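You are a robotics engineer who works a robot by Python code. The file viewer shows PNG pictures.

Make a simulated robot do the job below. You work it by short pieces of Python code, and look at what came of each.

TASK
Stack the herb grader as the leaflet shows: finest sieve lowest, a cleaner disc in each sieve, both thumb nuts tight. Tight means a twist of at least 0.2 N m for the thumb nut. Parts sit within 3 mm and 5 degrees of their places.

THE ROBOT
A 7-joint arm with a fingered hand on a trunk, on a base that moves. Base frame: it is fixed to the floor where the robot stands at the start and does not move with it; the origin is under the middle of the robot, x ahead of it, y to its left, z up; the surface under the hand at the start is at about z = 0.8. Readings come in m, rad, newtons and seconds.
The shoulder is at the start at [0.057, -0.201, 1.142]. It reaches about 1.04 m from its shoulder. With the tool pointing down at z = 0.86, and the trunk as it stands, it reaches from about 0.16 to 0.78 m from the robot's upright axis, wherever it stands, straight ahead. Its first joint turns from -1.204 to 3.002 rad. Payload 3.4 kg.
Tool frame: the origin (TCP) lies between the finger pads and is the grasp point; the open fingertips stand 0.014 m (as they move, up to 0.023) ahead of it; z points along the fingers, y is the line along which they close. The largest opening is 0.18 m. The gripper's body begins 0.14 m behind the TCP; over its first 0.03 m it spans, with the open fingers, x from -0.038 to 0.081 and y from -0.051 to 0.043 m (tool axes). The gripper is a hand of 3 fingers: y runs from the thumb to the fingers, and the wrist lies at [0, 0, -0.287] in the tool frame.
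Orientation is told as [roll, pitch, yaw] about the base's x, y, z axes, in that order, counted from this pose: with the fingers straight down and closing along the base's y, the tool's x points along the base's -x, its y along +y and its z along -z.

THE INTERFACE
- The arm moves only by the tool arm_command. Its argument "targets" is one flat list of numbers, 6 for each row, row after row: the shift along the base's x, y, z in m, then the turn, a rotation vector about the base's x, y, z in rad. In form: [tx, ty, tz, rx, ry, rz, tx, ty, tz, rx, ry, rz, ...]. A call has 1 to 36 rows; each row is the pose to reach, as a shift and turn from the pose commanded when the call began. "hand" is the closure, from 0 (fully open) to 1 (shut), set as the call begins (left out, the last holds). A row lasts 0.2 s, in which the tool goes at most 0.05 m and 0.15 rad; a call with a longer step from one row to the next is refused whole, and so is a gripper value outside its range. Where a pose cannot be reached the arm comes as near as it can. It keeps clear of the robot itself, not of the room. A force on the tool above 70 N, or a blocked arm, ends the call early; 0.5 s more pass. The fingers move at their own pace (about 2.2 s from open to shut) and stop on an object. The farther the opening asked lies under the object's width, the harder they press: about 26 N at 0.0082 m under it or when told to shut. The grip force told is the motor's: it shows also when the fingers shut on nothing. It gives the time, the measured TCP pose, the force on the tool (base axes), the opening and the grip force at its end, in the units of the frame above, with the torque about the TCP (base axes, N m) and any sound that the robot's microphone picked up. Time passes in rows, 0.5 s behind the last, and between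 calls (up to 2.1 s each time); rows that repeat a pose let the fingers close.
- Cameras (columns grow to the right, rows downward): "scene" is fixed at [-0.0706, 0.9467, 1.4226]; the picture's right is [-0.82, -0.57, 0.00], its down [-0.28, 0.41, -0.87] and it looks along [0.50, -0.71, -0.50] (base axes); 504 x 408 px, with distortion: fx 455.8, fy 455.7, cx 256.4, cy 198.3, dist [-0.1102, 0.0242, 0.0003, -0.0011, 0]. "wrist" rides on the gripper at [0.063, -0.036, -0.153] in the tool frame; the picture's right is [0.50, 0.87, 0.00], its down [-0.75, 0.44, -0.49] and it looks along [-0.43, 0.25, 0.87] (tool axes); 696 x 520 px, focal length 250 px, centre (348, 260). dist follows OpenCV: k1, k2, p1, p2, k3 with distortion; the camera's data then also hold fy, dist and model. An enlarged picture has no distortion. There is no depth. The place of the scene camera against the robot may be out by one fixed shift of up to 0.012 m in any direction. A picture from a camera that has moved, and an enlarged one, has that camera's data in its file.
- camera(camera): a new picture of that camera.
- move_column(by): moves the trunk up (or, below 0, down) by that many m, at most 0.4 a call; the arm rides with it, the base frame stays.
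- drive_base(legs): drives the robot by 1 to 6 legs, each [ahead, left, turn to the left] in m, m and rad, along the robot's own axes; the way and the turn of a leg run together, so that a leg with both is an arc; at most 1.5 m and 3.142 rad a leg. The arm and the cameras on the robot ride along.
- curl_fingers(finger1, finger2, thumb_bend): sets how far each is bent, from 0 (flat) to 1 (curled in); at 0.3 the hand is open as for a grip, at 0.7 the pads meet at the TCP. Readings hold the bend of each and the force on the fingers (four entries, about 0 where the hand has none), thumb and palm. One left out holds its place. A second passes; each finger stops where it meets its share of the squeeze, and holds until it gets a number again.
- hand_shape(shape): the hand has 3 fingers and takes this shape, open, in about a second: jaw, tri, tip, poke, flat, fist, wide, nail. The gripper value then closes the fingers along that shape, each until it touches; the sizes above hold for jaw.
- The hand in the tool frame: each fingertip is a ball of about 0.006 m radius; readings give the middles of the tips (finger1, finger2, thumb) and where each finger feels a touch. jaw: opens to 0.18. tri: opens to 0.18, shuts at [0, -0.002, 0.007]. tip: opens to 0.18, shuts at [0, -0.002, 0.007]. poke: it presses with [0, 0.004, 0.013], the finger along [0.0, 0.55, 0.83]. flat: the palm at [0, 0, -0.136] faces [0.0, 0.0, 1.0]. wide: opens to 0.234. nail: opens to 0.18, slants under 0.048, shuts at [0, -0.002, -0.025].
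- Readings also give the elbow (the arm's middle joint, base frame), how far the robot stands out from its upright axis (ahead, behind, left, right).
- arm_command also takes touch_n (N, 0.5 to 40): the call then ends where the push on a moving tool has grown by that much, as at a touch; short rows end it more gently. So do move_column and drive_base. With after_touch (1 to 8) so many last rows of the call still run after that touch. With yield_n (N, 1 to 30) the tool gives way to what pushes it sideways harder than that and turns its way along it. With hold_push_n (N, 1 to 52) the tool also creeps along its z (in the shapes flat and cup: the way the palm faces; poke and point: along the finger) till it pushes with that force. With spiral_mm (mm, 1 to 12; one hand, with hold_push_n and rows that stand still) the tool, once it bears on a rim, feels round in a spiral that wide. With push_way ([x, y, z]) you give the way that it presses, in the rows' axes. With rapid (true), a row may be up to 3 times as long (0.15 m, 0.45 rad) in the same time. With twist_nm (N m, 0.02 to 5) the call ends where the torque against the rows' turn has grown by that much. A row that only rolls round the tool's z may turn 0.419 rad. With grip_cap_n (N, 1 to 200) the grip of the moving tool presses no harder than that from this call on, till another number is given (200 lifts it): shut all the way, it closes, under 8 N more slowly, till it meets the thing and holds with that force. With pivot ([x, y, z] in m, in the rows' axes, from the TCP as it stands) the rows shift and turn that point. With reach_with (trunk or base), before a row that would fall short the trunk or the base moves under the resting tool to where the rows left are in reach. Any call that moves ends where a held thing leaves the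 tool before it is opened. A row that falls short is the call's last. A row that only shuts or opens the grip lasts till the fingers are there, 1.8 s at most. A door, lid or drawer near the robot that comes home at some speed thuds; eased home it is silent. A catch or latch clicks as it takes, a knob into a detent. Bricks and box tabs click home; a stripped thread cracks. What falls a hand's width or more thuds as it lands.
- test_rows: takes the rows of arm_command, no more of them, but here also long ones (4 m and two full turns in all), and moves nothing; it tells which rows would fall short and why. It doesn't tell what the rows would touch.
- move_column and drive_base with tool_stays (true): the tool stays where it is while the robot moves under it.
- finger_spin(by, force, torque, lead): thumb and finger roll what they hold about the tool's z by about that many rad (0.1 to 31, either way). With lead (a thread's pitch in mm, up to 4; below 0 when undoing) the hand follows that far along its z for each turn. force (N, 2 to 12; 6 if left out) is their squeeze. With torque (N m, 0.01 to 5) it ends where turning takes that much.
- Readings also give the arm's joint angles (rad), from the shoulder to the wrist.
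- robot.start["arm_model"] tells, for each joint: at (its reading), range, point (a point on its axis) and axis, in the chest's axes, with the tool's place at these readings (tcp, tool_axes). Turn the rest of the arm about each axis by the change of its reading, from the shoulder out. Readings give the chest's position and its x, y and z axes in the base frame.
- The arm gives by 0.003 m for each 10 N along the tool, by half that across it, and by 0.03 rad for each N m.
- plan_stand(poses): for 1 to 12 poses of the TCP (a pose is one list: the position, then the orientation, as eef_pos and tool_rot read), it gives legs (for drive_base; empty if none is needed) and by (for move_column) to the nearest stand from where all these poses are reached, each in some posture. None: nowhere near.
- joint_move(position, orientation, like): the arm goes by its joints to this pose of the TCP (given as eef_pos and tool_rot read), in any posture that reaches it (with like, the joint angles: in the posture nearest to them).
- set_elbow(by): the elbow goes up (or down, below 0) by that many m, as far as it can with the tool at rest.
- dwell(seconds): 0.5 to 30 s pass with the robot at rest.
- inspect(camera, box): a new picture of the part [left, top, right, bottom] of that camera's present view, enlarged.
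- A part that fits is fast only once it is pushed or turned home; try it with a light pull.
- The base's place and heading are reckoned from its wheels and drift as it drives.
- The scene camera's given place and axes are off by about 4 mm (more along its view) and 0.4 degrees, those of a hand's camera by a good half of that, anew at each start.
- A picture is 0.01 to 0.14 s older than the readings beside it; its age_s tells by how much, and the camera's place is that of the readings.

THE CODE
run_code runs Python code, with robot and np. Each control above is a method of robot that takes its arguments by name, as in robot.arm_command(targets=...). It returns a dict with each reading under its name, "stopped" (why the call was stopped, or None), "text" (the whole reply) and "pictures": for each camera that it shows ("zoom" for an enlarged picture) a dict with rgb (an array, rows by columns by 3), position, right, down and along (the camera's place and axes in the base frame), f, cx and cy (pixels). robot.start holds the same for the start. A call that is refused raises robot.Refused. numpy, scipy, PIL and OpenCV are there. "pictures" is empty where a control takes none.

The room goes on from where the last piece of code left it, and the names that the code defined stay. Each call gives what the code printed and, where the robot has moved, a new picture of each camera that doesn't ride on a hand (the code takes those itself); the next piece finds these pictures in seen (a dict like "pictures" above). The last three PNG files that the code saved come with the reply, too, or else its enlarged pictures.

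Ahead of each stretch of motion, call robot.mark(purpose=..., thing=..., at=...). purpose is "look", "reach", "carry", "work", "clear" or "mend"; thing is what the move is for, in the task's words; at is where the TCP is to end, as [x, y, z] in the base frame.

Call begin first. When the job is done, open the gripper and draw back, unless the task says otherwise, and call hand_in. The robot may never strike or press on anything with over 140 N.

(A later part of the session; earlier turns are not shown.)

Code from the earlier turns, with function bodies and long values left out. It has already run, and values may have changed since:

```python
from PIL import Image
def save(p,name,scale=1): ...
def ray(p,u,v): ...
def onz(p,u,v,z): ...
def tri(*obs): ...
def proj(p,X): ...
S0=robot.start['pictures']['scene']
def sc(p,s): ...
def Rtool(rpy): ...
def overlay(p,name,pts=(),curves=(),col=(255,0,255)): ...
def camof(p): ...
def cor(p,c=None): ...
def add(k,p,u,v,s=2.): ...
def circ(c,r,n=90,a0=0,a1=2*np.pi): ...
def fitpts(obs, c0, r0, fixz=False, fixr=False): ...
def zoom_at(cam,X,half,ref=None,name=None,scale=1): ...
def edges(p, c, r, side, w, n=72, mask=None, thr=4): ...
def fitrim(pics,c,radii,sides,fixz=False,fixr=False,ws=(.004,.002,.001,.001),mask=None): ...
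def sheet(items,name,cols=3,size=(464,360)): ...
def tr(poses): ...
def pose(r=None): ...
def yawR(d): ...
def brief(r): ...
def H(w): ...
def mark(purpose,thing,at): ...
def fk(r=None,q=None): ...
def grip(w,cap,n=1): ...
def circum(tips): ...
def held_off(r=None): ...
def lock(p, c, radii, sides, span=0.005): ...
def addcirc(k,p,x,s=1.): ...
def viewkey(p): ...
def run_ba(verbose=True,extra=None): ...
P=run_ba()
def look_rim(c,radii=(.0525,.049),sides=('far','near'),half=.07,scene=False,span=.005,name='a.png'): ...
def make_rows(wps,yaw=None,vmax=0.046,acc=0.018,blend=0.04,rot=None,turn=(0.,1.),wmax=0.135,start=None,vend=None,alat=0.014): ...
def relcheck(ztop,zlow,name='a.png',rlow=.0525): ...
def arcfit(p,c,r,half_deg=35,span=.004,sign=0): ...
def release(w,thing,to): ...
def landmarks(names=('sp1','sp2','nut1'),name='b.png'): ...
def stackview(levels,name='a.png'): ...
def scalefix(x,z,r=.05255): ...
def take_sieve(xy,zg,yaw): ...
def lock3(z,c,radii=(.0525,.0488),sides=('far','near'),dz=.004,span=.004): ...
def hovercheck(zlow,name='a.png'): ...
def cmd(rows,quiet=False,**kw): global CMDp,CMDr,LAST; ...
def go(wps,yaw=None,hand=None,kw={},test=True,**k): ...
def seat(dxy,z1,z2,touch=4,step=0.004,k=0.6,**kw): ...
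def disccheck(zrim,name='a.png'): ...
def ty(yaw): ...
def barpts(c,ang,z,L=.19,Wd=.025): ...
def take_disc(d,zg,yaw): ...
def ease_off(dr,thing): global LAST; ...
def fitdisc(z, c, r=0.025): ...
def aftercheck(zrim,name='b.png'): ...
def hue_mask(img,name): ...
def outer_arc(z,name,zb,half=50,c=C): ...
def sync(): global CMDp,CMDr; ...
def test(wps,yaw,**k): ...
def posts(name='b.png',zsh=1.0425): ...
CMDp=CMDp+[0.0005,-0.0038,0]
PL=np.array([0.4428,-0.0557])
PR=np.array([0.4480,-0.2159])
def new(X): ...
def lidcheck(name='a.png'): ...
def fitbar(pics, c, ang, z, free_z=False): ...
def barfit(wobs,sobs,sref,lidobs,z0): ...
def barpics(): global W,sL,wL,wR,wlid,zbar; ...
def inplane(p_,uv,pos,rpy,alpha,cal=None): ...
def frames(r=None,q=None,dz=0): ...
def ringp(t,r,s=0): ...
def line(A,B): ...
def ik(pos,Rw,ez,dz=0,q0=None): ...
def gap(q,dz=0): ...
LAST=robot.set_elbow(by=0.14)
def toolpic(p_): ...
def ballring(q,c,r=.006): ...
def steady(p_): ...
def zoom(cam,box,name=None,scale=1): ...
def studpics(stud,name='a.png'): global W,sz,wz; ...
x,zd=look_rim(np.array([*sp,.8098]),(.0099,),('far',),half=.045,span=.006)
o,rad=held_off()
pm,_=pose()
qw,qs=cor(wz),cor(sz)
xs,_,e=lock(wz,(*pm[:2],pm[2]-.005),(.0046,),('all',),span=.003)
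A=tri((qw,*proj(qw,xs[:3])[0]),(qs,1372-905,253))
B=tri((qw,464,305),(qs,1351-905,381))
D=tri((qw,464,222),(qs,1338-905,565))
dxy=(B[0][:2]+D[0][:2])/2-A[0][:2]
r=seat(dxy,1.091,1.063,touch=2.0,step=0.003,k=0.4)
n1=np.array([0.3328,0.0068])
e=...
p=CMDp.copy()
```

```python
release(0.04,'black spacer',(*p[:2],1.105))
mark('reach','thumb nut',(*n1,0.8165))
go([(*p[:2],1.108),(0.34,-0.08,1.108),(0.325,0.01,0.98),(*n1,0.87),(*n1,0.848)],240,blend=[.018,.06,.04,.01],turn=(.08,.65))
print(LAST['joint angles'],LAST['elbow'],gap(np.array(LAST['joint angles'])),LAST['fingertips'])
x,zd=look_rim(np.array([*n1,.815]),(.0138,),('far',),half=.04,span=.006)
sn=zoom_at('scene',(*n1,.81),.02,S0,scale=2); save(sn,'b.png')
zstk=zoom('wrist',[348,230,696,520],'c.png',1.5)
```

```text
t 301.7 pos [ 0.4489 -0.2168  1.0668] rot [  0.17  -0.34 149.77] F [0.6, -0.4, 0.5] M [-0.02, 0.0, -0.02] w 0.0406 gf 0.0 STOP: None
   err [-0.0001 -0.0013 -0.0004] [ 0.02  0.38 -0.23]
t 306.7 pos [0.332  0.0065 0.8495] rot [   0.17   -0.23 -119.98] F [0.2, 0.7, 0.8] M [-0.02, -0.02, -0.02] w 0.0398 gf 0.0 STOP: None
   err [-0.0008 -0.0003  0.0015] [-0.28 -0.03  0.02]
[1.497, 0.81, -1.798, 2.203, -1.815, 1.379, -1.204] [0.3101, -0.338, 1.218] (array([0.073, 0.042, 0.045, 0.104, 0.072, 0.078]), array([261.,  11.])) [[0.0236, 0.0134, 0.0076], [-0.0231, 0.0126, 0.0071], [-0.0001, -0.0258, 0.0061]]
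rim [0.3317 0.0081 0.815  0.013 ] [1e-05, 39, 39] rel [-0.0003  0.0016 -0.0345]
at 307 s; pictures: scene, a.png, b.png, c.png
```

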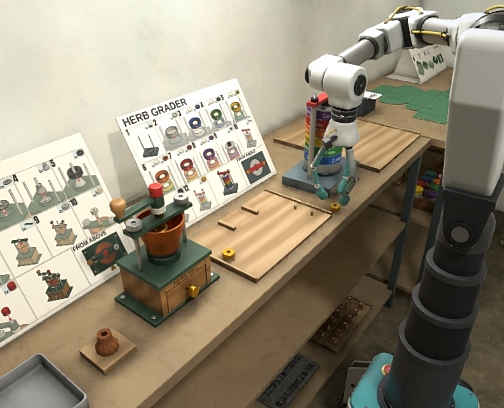

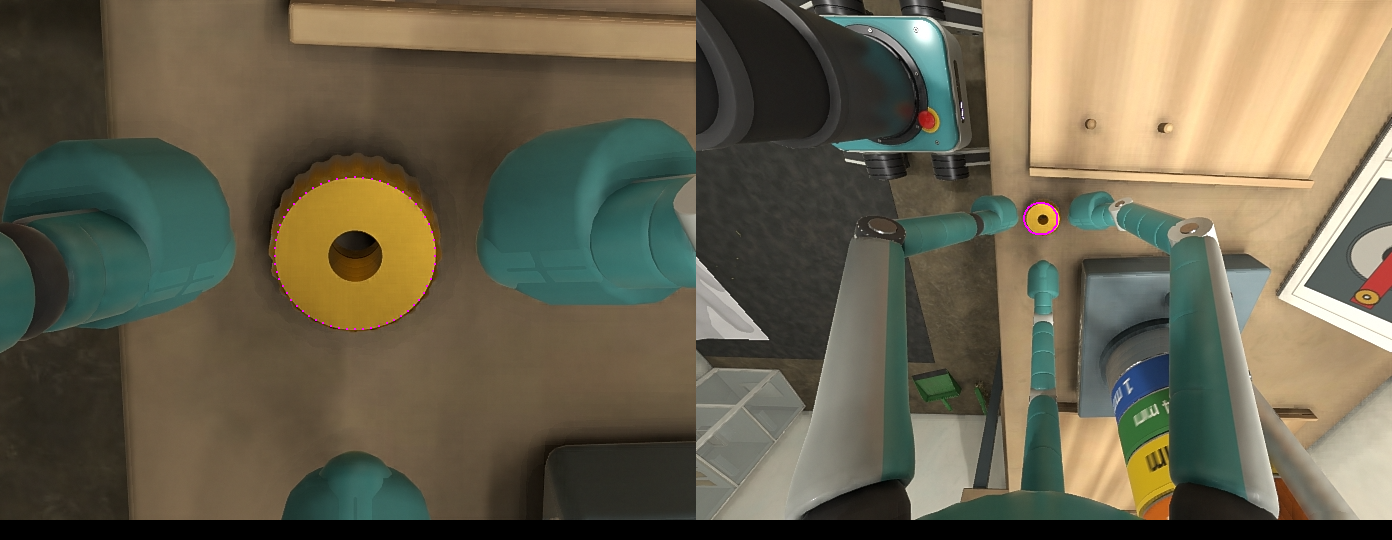

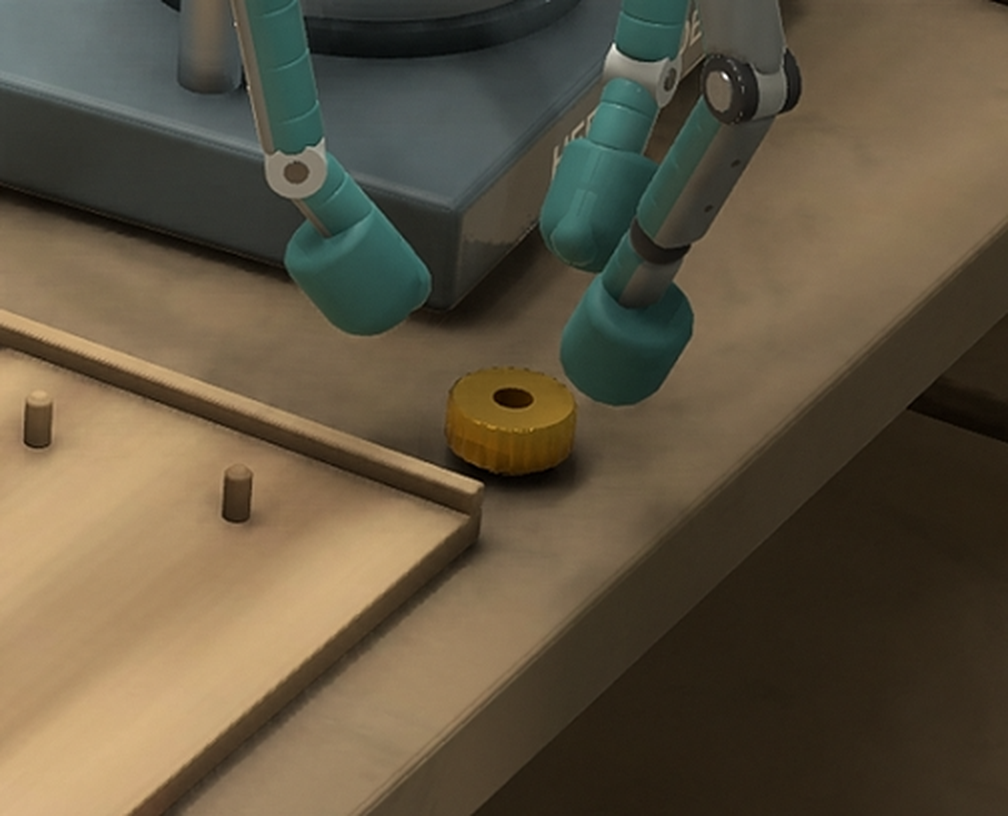

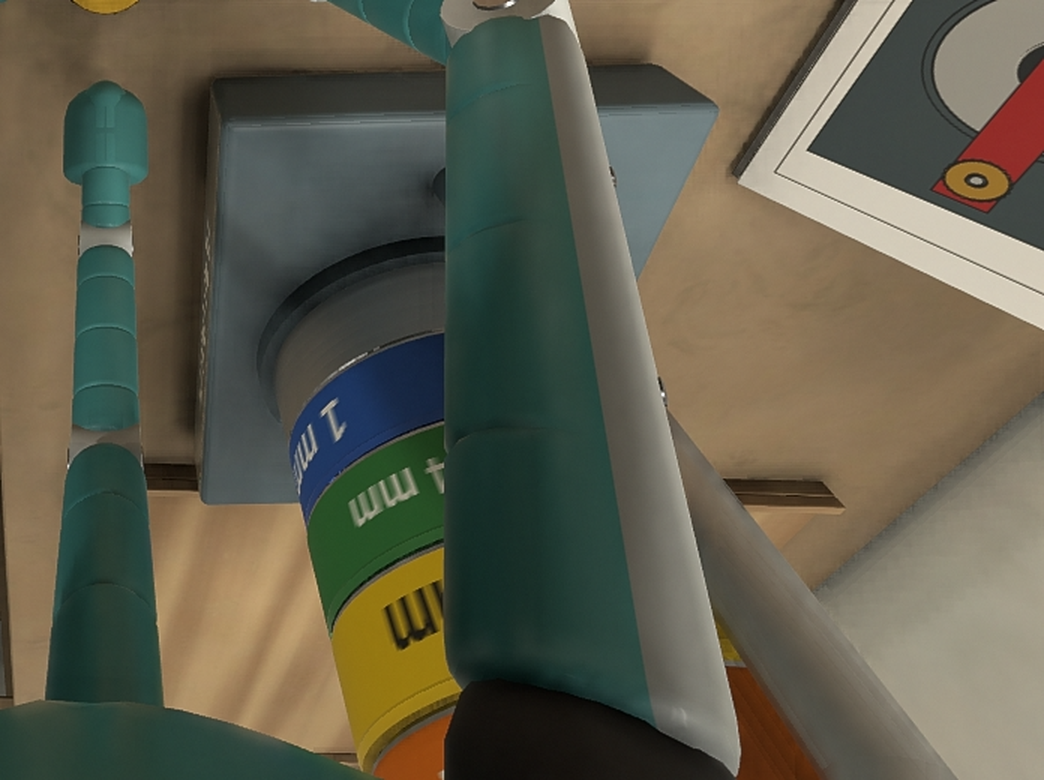

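```python
xb_,_,e=lock(zd,x[:3],(.0042,),('all',),span=.002); print('bore',xb_,e)
print('nut z',tri((cor(zd),*proj(cor(zd),xb_[:3])[0]),(cor(sn),513,397)))
pm,_=pose(); t=CMDp[:2]+(x[:2]-pm[:2])+0.2*(pm-CMDp)[:2]
go([(*t,0.83),(*t,0.8168)],acc=0.006,vmax=0.012,blend=[.005])
r=grip(0.016,6); o,rad=held_off(); print(o,rad)
assert 0.016<rad<0.021 and min(r['finger forces'][0],r['finger forces'][1],r['finger forces'][4])>2
ZG=pose()[0][2]; mark('carry','thumb nut',(*PL,1.09)); p=CMDp.copy()
go([(*p[:2],0.87),(0.335,0.01,1.08),(0.40,-0.03,1.116),(*PL,1.116),(*PL,1.099)],270,blend=[.02,.05,.03,.012],turn=(.4,.9))
print(LAST['joint angles'],LAST['elbow'],LAST['finger forces'],held_off())
studpics(PL)
```

```text
bore [0.3317 0.0081 0.815  0.0044] [1e-05, 72, 72]
nut z (array([0.3317, 0.0089, 0.817 ]), [0.0, 0.0])
t 307.9 pos [0.3325 0.0077 0.8191] rot [   0.06   -0.29 -119.98] F [0.4, 0.5, 0.1] M [0.01, -0.02, 0.01] w 0.0398 gf 0.0 STOP: None
   err [ 0.0001 -0.0007  0.0023] [-0.28  0.09  0.02]
t 308.9 pos [0.3325 0.0079 0.819 ] rot [   0.06   -0.23 -119.86] F [0.3, 0.8, 0.0] M [0.01, 0.0, -0.01] w 0.0265 gf 5.8 STOP: None
   err [ 0.0001 -0.0005  0.0022] [-0.23  0.06  0.14]
ff [4.9, 4.4, 0.0, 0.0, 4.8, 0.0] tips [[0.0137, 0.0078, 0.0069], [-0.0151, 0.0095, 0.0068], [-0.0005, -0.0176, 0.0063]]
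[-0.0011 -0.0008] 0.01709965784644657
t 312.1 pos [ 0.443  -0.0567  1.1013] rot [  0.06  -0.23 -89.95] F [-0.5, 0.7, -0.1] M [0.03, 0.01, 0.02] w 0.0243 gf 4.2 STOP: None
   err [ 0.0002 -0.001   0.0023] [-0.23 -0.06  0.05]
[1.834, 0.902, -1.503, 1.887, -1.36, 1.768, -2.145] [0.2798, -0.3603, 1.3135] [3.4, 3.3, 0.0, 0.1, 3.1, 0.0] (array([0.0003, 0.    ]), np.float64(0.017694748081497343))
at 312 s; pictures: scene, a.png
```

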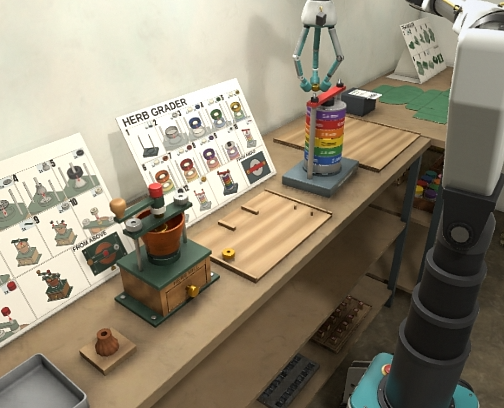

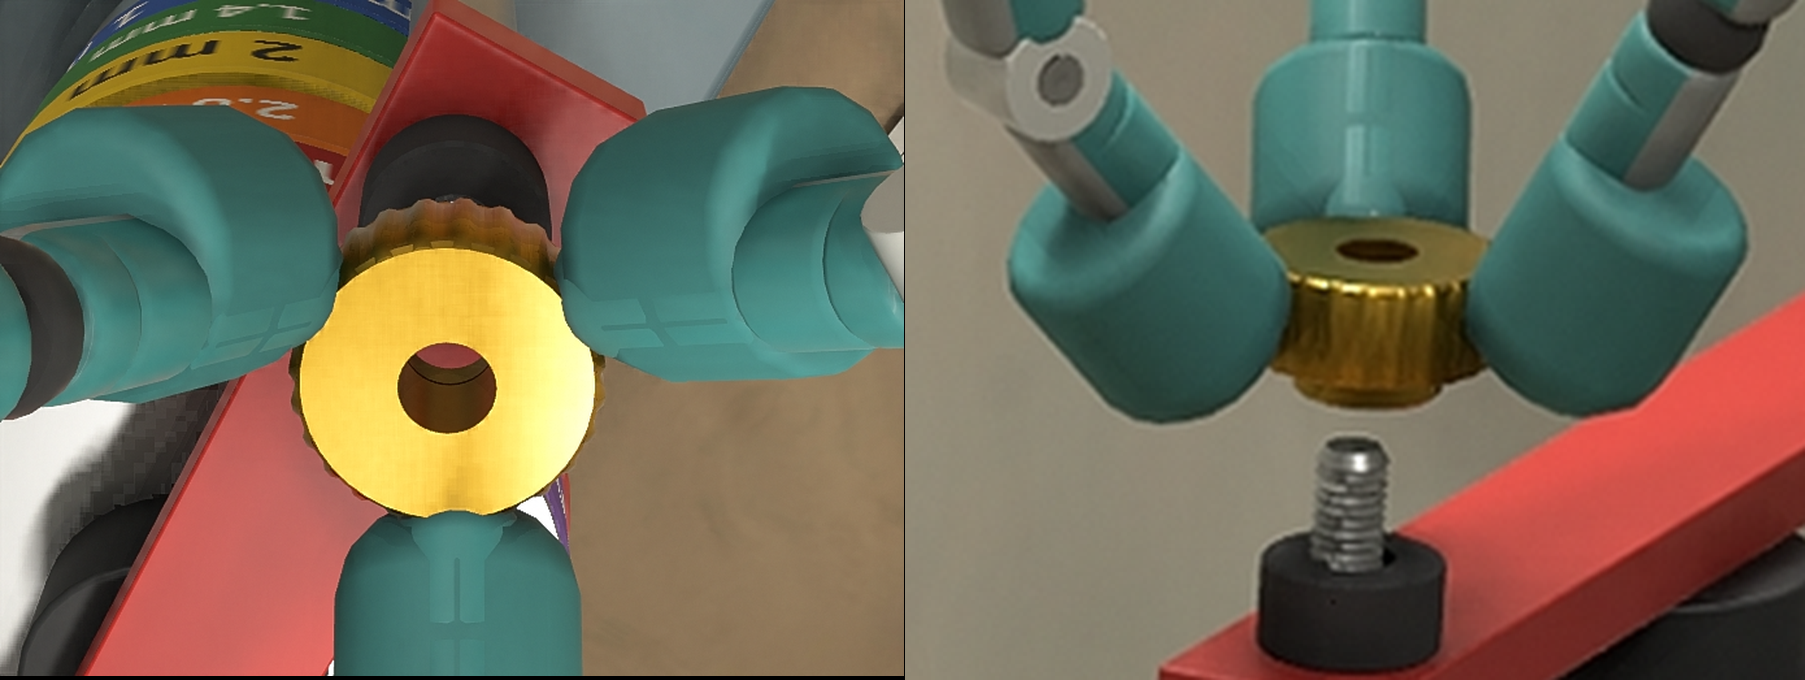

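```python
print(CMDp, pose())
```

```text
[ 0.4428 -0.0557  1.099 ] (array([ 0.443 , -0.0567,  1.1013]), Rotation.from_matrix(array([[ 0.0008,  1.    , -0.001 ],
                            [-1.    ,  0.0008,  0.004 ],
                            [ 0.004 ,  0.001 ,  1.    ]])))
at 312 s; pictures: none, as the robot has not moved
```

```python
studpics(PL)
print(wz['position'],wz['f'],sz['f'],sz['position'])
print('tips',LAST['fingertips'])
for z in [1.0746,1.0628,1.0825,1.0985]:
    print(z,proj(cor(wz),[*PL[:2],z]),proj(cor(sz),[*PL[:2],z]))
```

```text
[0.4066 0.0067 1.254 ] 1943.89 10599.6 [-0.0706  0.9467  1.4226]
tips [[0.015, 0.0097, 0.0068], [-0.0151, 0.0095, 0.0068], [0.0, -0.0174, 0.0066]]
1.0746 [[458.4712 281.0861]] [[443.8238 448.7266]]
1.0628 [[458.7062 238.398 ]] [[436.9347 556.6088]]
1.0825 [[458.2992 312.3209]] [[448.4763 375.87  ]]
1.0985 [[457.9083 383.294 ]] [[457.9996 226.7383]]
at 312 s; pictures: a.png
```

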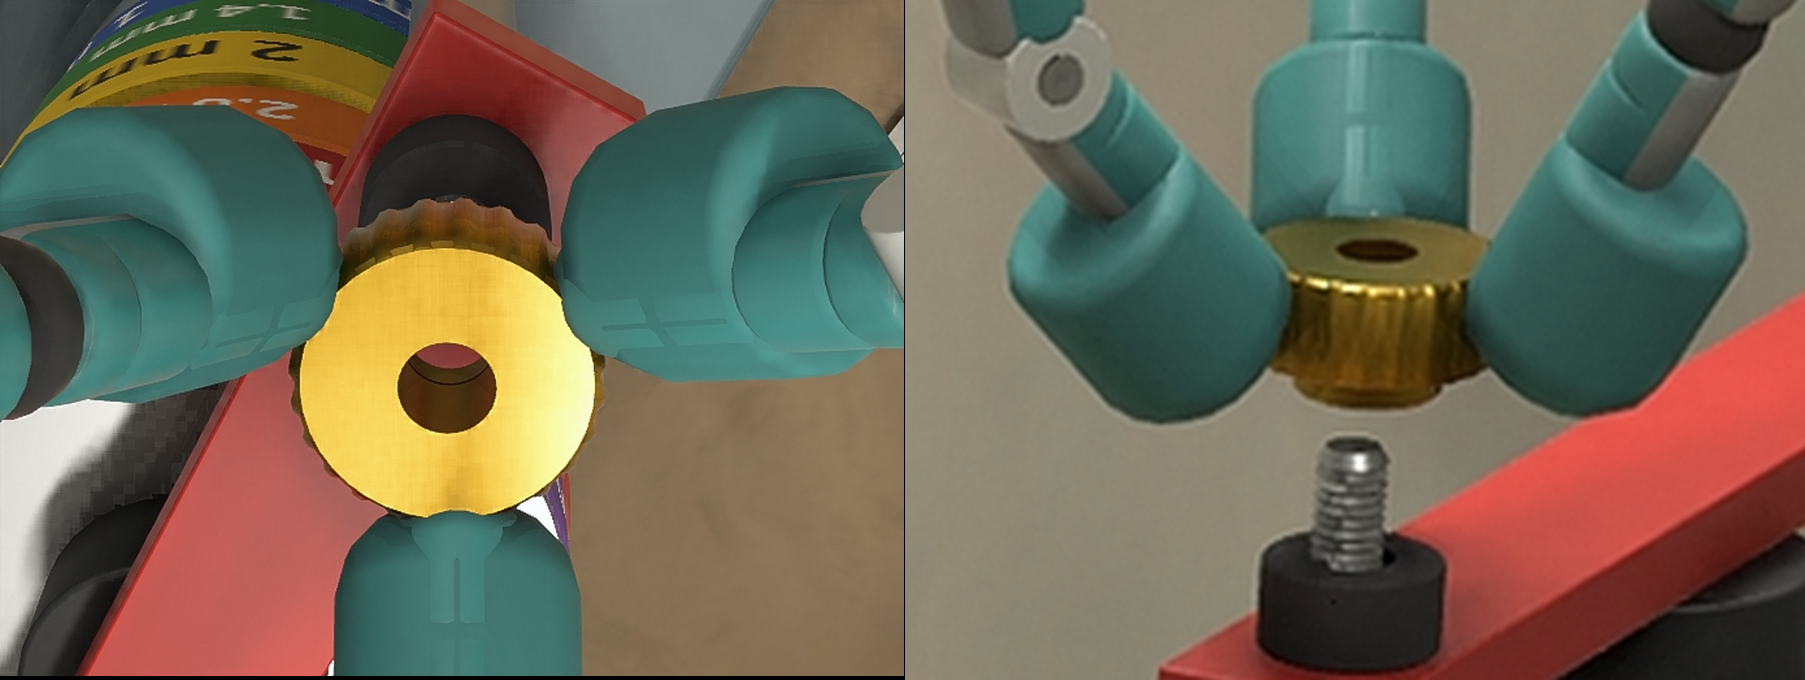

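```python
qw,qs=cor(wz),cor(sz)
N,e=tri((qw,447,388),(qs,472,250)); print('nut top',N,e)
print('nut on z',onz(qw,447,388,1.0975),onz(qw,447.5,383,1.0975))
# spacer centre from its near edge
for z in [1.0628]:
    a=onz(qw,455.5,141,z); print('near edge',a)
    d=a[:2]-qw['position'][:2]; d/=np.linalg.norm(d); print(d)
    l,r=onz(qw,361,238,z),onz(qw,550,238,z); print('width',np.linalg.norm(l-r), (l+r)/2)
    rr=np.linalg.norm(l-r)/2
    sp=a[:2]+d*rr; print('spacer',sp)
print('stud near edge',onz(qw,450,197,1.0628))
# vertical planes
def plane(q,u,v):
    o,d=ray(q,u,v); n=np.array([-d[1],d[0]]); n/=np.linalg.norm(n); return n,n@o[:2]
for nm,(u,v) in dict(studtop=(448,445),studlow=(442,560),spacer=(447,560),hub=(463,392),bore=(472,250)).items():
    n,c=plane(qs,u,v); print(nm,n,c, c-n@PL[:2])
for nm,(u,v) in dict(spacer=(455.5,238),bore=(447,388)).items():
    n,c=plane(qw,u,v); print(nm,n,c, c-n@PL[:2])
im=Image.fromarray(wz['rgb']).crop((340,90,580,260)).resize((1200,850),Image.LANCZOS)
Image.fromarray(np.clip((np.asarray(im)/255.)**0.5*255,0,255).astype('uint8')).save('b.png')
```

```text
nut top [ 0.4425 -0.0579  1.0956] [0.0004, 0.0004]
nut on z [ 0.4424 -0.057   1.0975] [ 0.4422 -0.0565  1.0975]
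near edge [ 0.4374 -0.0469  1.0628]
[ 0.4884 -0.8726]
width 0.019533800458097793 [ 0.4425 -0.0558  1.0628]
spacer [ 0.4421 -0.0554]
stud near edge [ 0.4398 -0.0523  1.0628]
studtop [0.8907 0.4546] 0.3686721275348092 -0.0004173137884000422
studlow [0.8908 0.4544] 0.3685591624813346 -0.0005627983015712434
spacer [0.891 0.454] 0.368145483578176 -0.0010954955711934278
hub [0.8912 0.4536] 0.3677196401884717 -0.0016437453601159668
bore [0.8912 0.4536] 0.3677337993383663 -0.0016255180602816055
spacer [0.8719 0.4897] 0.358467648094525 -0.0003317850681344159
bore [0.8761 0.4822] 0.36012792546500144 -0.0009466435620897884
at 312 s; pictures: b.png
```

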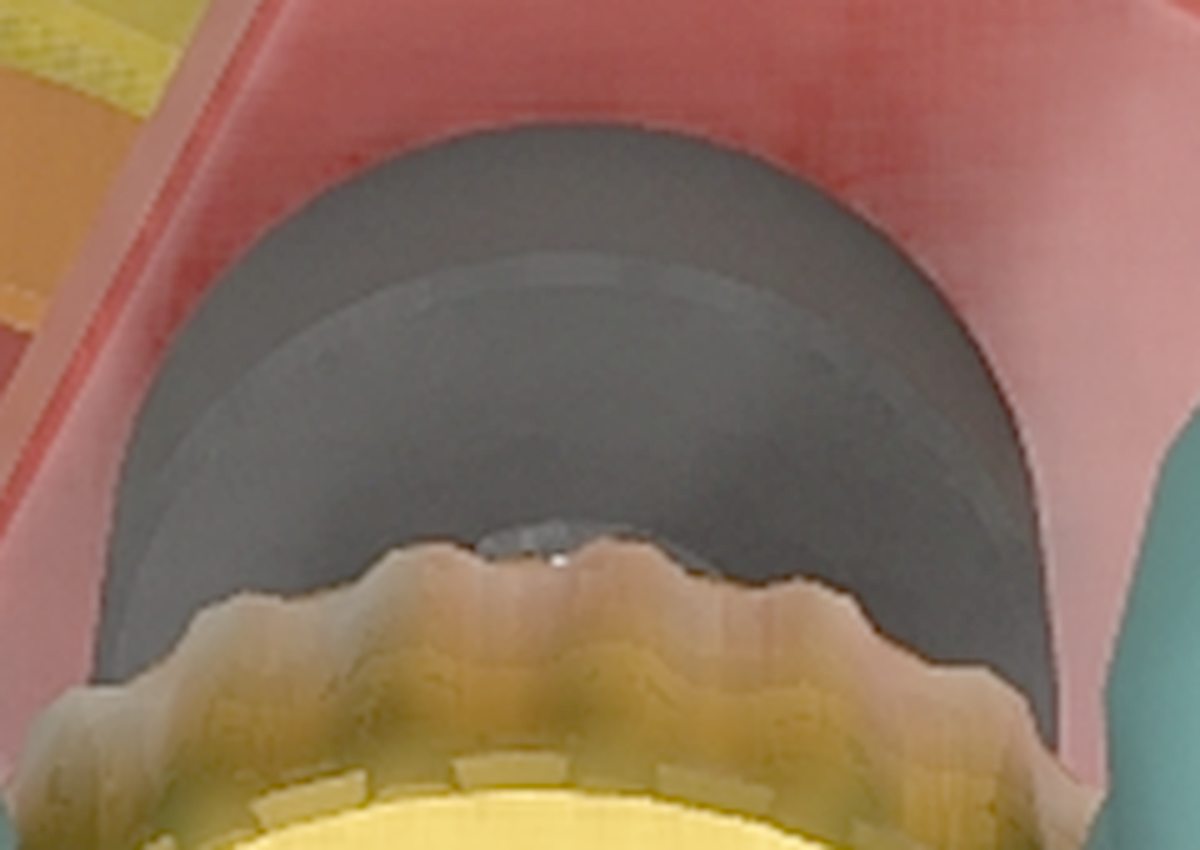

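```python
mark('carry','thumb nut 1 onto the left stud',(0.4432,-0.0549,1.093))
r=seat((0.0003,0.0019),1.0965,1.088,touch=2.5,step=0.002)
print(r['finger forces'],r['fingertips'],r.get('sound'))
print(r['text'][-600:])
studpics(PL)
for z in [1.0746,1.0628]:
    print(z,proj(cor(wz),[*PL[:2],z]),proj(cor(sz),[*PL[:2],z]))
```

```text
t 313.9 pos [ 0.4433 -0.0549  1.0889] rot [  0.11  -0.23 -89.95] F [-0.6, -0.2, -0.5] M [-0.05, 0.04, 0.01] w 0.0249 gf 4.3 STOP: None
   err [ 0.0001 -0.0005  0.0009] [-0.23 -0.11  0.05]
[3.4, 3.6, 0.0, 0.0, 3.4, 0.1] [[0.0139, 0.0086, 0.0061], [-0.0159, 0.0089, 0.0074], [0.0, -0.0174, 0.0066]] None
.1]
fingertips: [[0.0139, 0.0086, 0.0061], [-0.0159, 0.0089, 0.0074], [0.0, -0.0174, 0.0066]]
touch: [[0.0091, 0.0069, 0.006], [-0.0114, 0.0055, 0.0068], [0.0, -0.0141, 0.0073]]
joint angles: [1.817, 0.901, -1.51, 1.895, -1.377, 1.751, -2.138]
elbow: [0.283, -0.3621, 1.3098]
joints allow a turn about the tool's z of: [5.236, -0.873]
trunk travel left (down, up): [-0.36, 0.183]
robot x, y, heading: [-0.0002, 0.1248, -0.012]
stands out: [0.552, 0.262, 0.26, 0.562]
chest position: [0.0134, 0.1203, 1.2544]
chest axes: [[0.9993, -0.0127, -0.0338], [0.0128, 0.9999, 0.0045], [0.0337, -0.005, 0.9994]]
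1.0746 [[453.4133 329.6818]] [[451.1199 335.6542]]
1.0628 [[454.2456 281.2554]] [[444.2222 443.6707]]
at 314 s; pictures: scene, a.png
```

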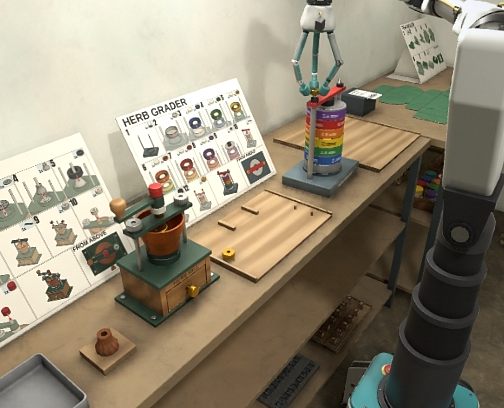

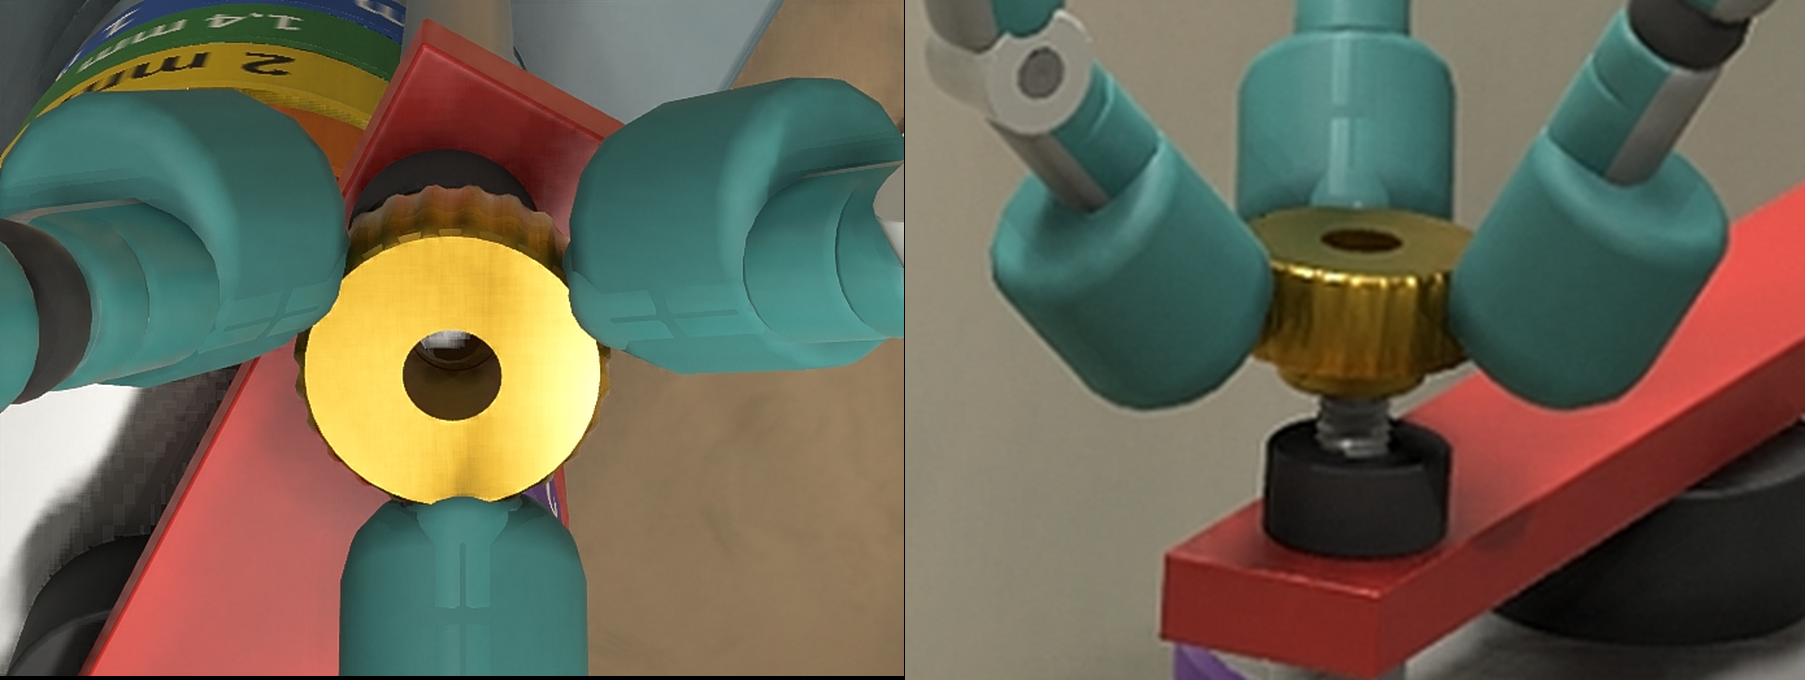

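```python
print(held_off())
mark('carry','thumb nut 1 onto the left stud',(0.4430,-0.0555,1.084))
rows=[[-0.0003,-0.0007,-0.001*i,0,0,0] for i in range(1,8)]
r=cmd(rows,touch_n=2.5)
print(r['finger forces'],r['fingertips'],r.get('sound'),held_off())
studpics(PL)
for z in [1.0746,1.0628]:
    print(z,proj(cor(wz),[*PL[:2],z]),proj(cor(sz),[*PL[:2],z]))
```

```text
(array([-0.0001, -0.0011]), np.float64(0.017332087799390727))
t 315.0 pos [ 0.4428 -0.0558  1.0877] rot [  0.06  -0.23 -90.07] F [-1.3, 1.5, -1.4] M [0.0, 0.03, 0.0] w 0.0252 gf 4.5 STOP: stopped in row 3: the force on the tool changed by as much as was asked; the commanded pose now lies on the row's line, as far along as the tool got
   err [-0.0001 -0.0007  0.    ] [-0.23 -0.06 -0.07]
[3.6, 2.9, 0.1, 0.1, 3.4, 0.0] [[0.0155, 0.009, 0.0056], [-0.0153, 0.0088, 0.0073], [0.0, -0.0174, 0.0066]] None (array([0.0003, 0.0002]), np.float64(0.01765922194905273))
1.0746 [[455.185  337.4851]] [[453.1199 323.6542]]
1.0628 [[455.6115 288.7823]] [[446.2222 431.6707]]
at 315 s; pictures: scene, a.png
```

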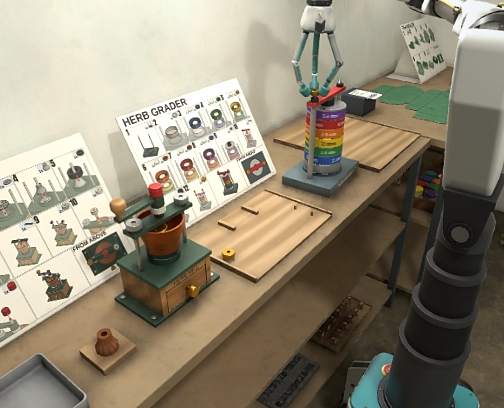

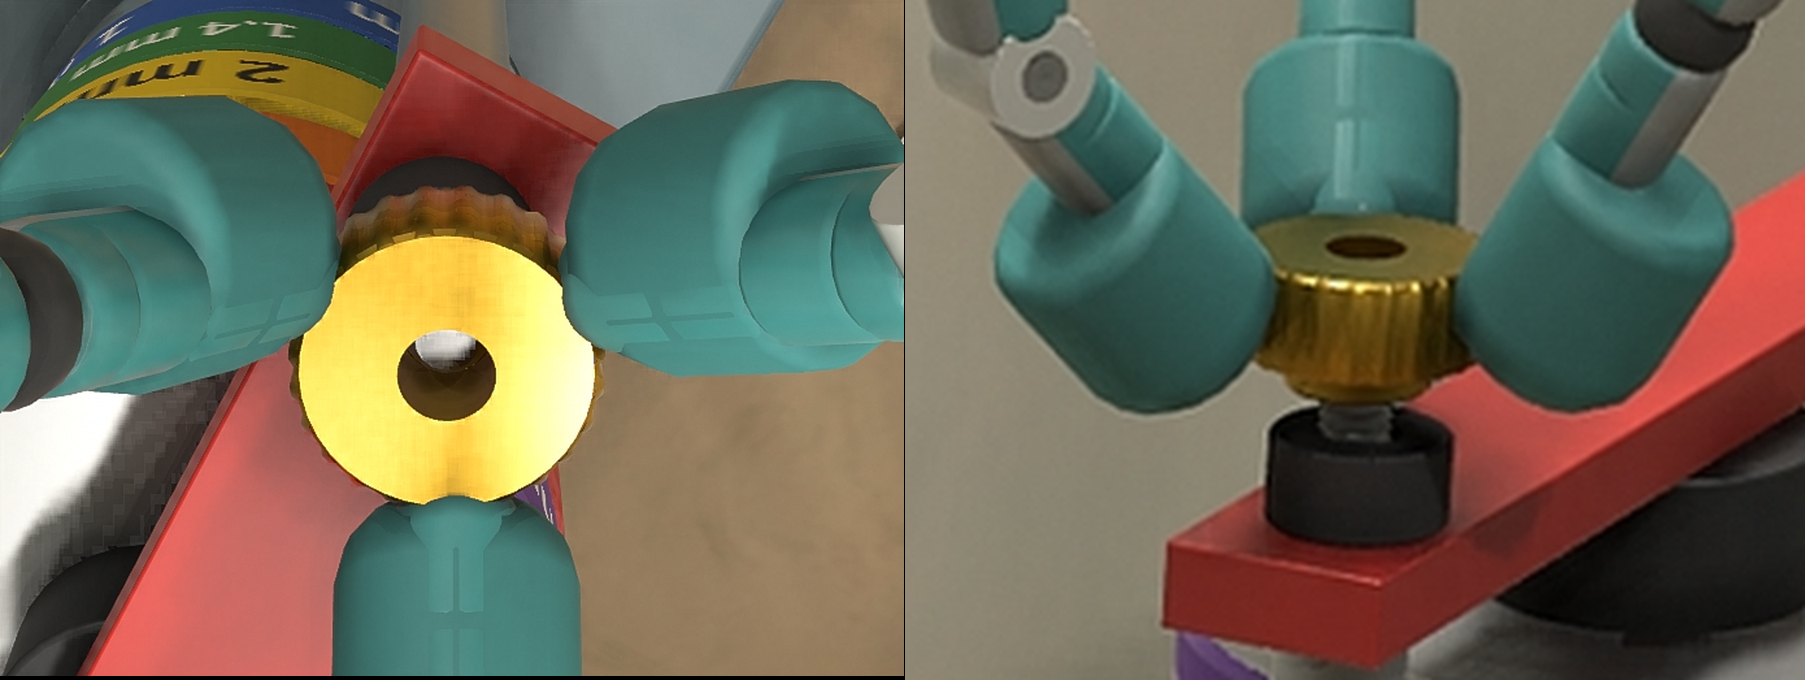

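```python
mark('work','thumb nut 1: set on the thread of the left stud',(0.4428,-0.0554,1.086))
rows=[[-0.0001,0.0004,-0.001*i,0,0,0] for i in range(1,7)]
r=cmd(rows,touch_n=3.5)
print(r['finger forces'],r['fingertips'],r.get('sound'),held_off())
studpics(PL)
for z in [1.0746,1.0628]:
    print(z,proj(cor(wz),[*PL[:2],z]),proj(cor(sz),[*PL[:2],z]))
```

```text
t 316.5 pos [ 0.4439 -0.0553  1.0878] rot [  0.11  -0.17 -90.07] F [-0.2, 0.3, 0.7] M [0.01, 0.01, -0.01] w 0.0249 gf 6.1 STOP: stopped in row 5: the force on the tool changed by as much as was asked; the commanded pose now lies on the row's line, as far along as the tool got
   err [ 0.0011 -0.0006  0.    ] [-0.17 -0.11 -0.07]
[5.6, 4.5, 0.0, 0.1, 5.7, 0.1] [[0.0152, 0.01, 0.0069], [-0.0153, 0.0088, 0.0073], [0.0, -0.0174, 0.0066]] None (array([0.0003, 0.0003]), np.float64(0.017748828692143566))
1.0746 [[457.4247 335.9715]] [[453.1199 325.6542]]
1.0628 [[458.4002 287.4006]] [[446.2222 433.6707]]
at 316 s; pictures: scene, a.png
```

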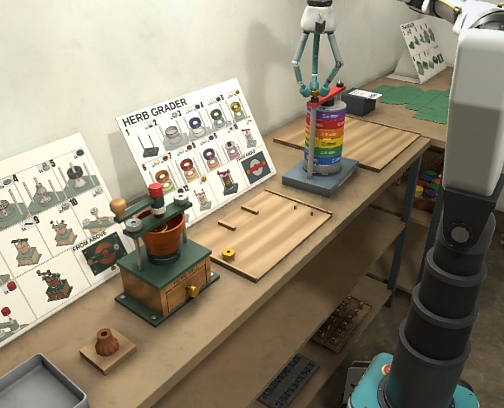

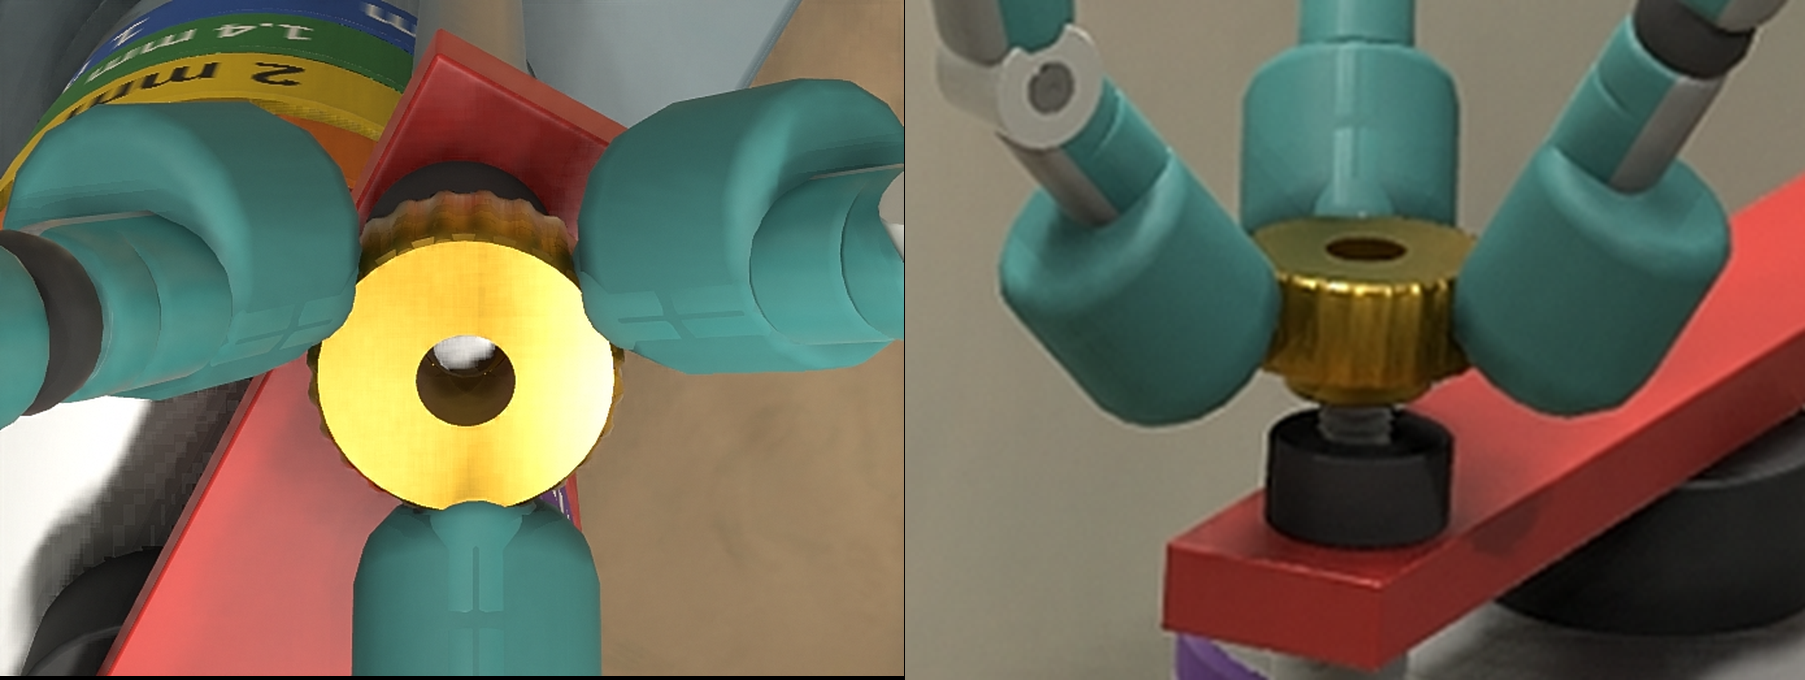

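```python
mark('work','thumb nut 1: screw down and tighten',(0.4435,-0.0553,1.083))
LAST=robot.finger_spin(by=31,force=6,torque=0.32,lead=1.25); sync(); brief(LAST)
print(LAST['text'])
studpics(PL)
```

```text
t 378.3 pos [ 0.4431 -0.0548  1.0809] rot [ 0.69  0.4  -9.57] F [0.1, 0.3, 0.4] M [0.0, 0.01, -0.01] w 0.0347 gf 0.0 STOP: None
t: 378.3
eef_pos: [0.4431, -0.0548, 1.0809]
tool_rot: [0.012, 0.007, -0.167]
force: [0.1, 0.3, 0.4]
mean force: [-0.13, -0.23, 0.11]
moment: [0.0, 0.01, -0.01]
gripper_width: 0.0347
gripper_force: 0.0
shape: tip
bend: [0.62, 0.63, 0.62]
finger forces: [0.1, 0.0, 0.0, 0.1, 0.1, 0.0]
fingertips: [[0.0206, 0.0107, 0.0084], [-0.0201, 0.0121, 0.007], [-0.0002, -0.0237, 0.0069]]
joint angles: [1.435, 0.836, -1.03, 1.895, -1.539, 1.993, 2.763]
elbow: [0.3009, -0.3455, 1.2223]
trunk travel left (down, up): [-0.36, 0.182]
robot x, y, heading: [-0.0002, 0.1248, -0.012]
stands out: [0.558, 0.262, 0.26, 0.557]
chest position: [0.0138, 0.1204, 1.2528]
chest axes: [[0.9993, -0.0126, -0.0345], [0.0128, 0.9999, 0.0044], [0.0345, -0.0049, 0.9994]]
fingers rolled: 20.595
strokes: 7
at 378 s; pictures: scene, a.png
```

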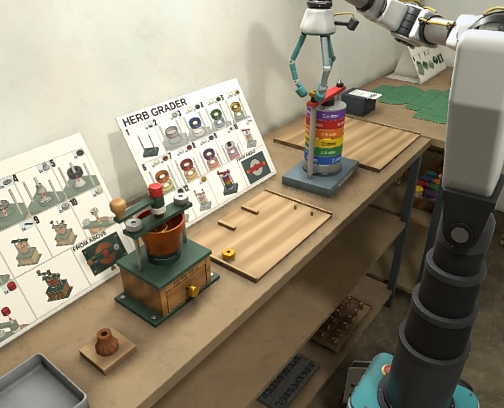

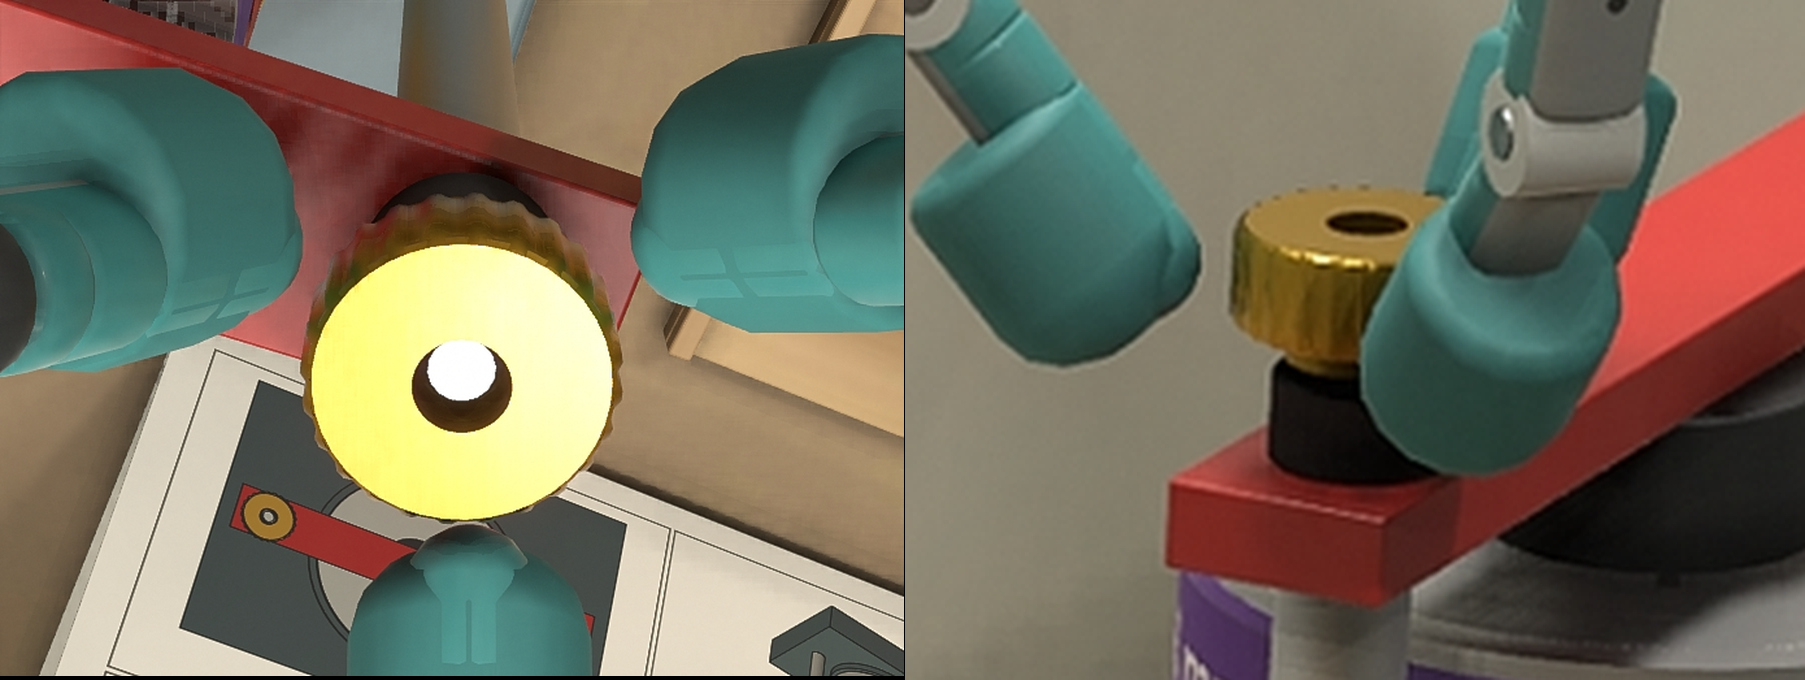

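```python
print({k:v for k,v in LAST.items() if k not in('text','pictures')}.keys())
mark('work','thumb nut 1: screw down and tighten',(0.4431,-0.0550,1.080))
LAST=robot.finger_spin(by=12,force=6,torque=0.32,lead=1.25); sync(); brief(LAST)
print(LAST['text'])
studpics(PL)
```

```text
dict_keys(['stopped', 't', 'eef_pos', 'tool_rot', 'force', 'mean force', 'moment', 'gripper_width', 'gripper_force', 'shape', 'bend', 'finger forces', 'fingertips', 'joint angles', 'elbow', 'trunk travel left (down, up)', 'robot x, y, heading', 'stands out', 'chest position', 'chest axes', 'fingers rolled', 'strokes'])
t 442.3 pos [ 0.445  -0.0561  1.0759] rot [ 0.57 -0.74 80.5 ] F [-0.2, -0.5, -0.3] M [0.01, -0.03, -0.01] w 0.0339 gf 0.1 STOP: the twist at the wrist rose to the torque asked for
t: 442.3
eef_pos: [0.445, -0.0561, 1.0759]
tool_rot: [0.01, -0.013, 1.405]
force: [-0.2, -0.5, -0.3]
mean force: [0.34, -0.84, -0.08]
moment: [0.01, -0.03, -0.01]
gripper_width: 0.0339
gripper_force: 0.1
shape: tip
bend: [0.63, 0.62, 0.62]
finger forces: [0.1, 0.0, 0.1, 0.0, 0.1, 0.0]
fingertips: [[0.0202, 0.0119, 0.0071], [-0.0201, 0.0121, 0.007], [-0.0002, -0.0236, 0.0073]]
joint angles: [1.384, 0.82, -0.972, 1.892, -1.567, 2.026, 1.183]
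elbow: [0.3028, -0.3441, 1.2092]
trunk travel left (down, up): [-0.359, 0.184]
robot x, y, heading: [-0.0002, 0.1248, -0.012]
stands out: [0.56, 0.262, 0.26, 0.554]
chest position: [0.0138, 0.1204, 1.2528]
chest axes: [[0.9993, -0.0126, -0.0346], [0.0128, 0.9999, 0.0044], [0.0345, -0.0049, 0.9994]]
fingers rolled: 7.784
strokes: 7
stopped: the twist at the wrist rose to the torque asked for
at 442 s; pictures: scene, a.png
```

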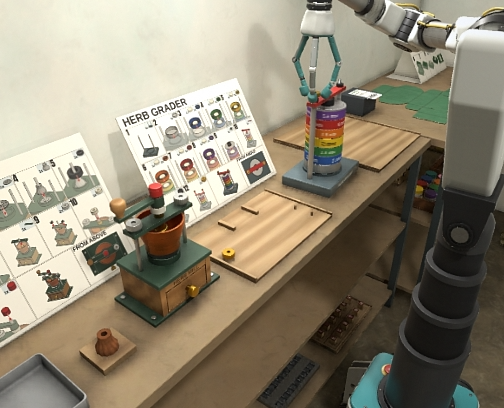

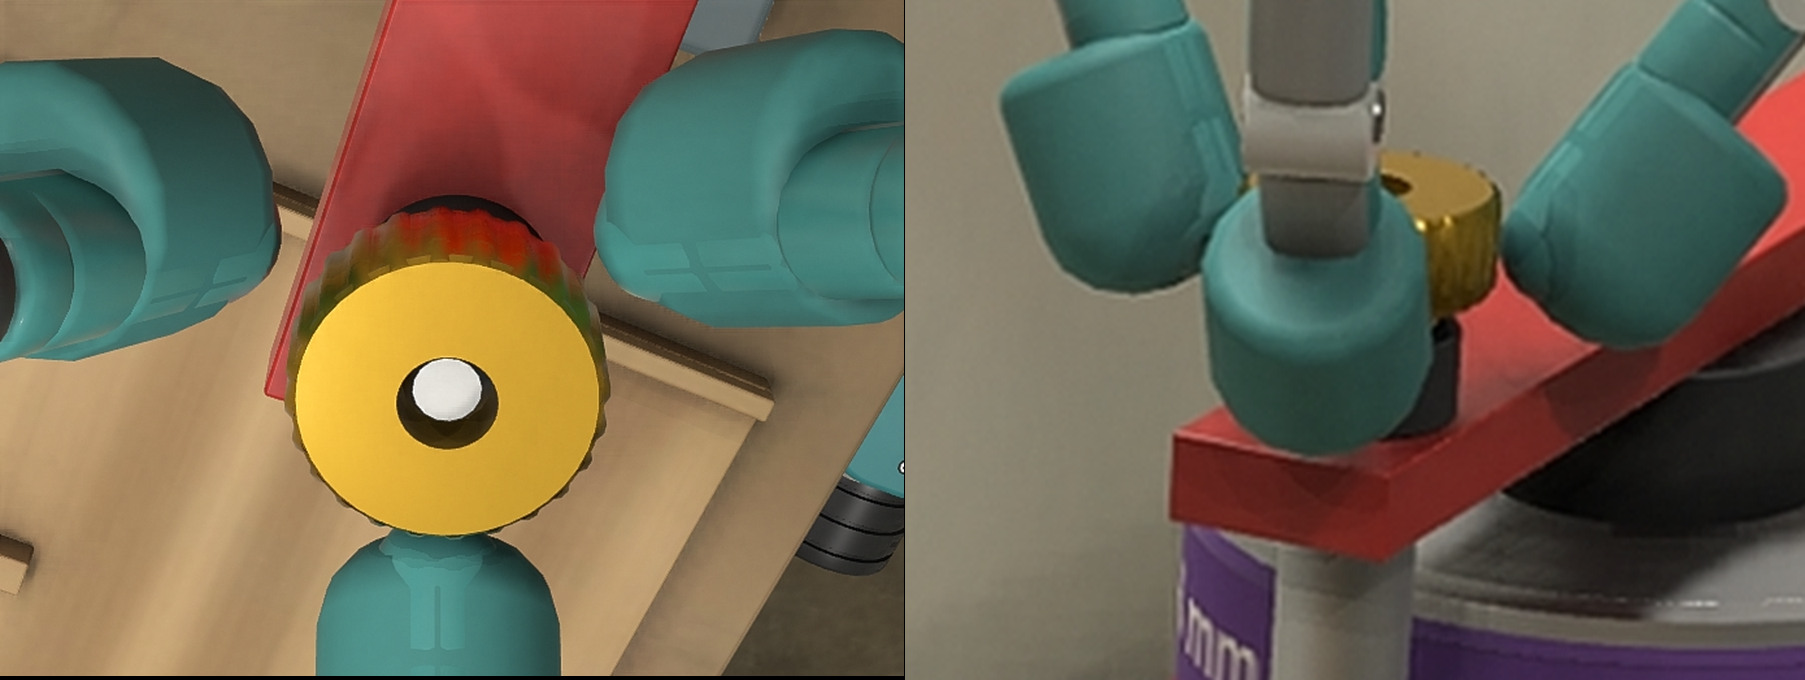

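```python
N2=np.array([*new(P['nut2'])[:2],0.824]); print(N2)
W=steady(robot.camera(camera='wrist')['pictures']['wrist'])
print(proj(cor(W),N2))
Image.fromarray(W['rgb']).save('b.png')
wz=zoom_at('wrist',N2,.04,W,scale=1.2); sz=zoom_at('scene',N2,.04,S0,scale=1.6)
print(proj(cor(wz),N2),proj(cor(sz),N2))
M=Image.new('RGB',(1660,660)); M.paste(Image.fromarray(wz['rgb']),(0,0)); M.paste(Image.fromarray(sz['rgb']),(840,0)); M.save('a.png')
```

```text
[0.4304 0.3261 0.824 ]
[[295.0908 335.4038]]
[[418.379  314.9715]] [[409.5801 329.5407]]
at 442 s; pictures: b.png, a.png
```

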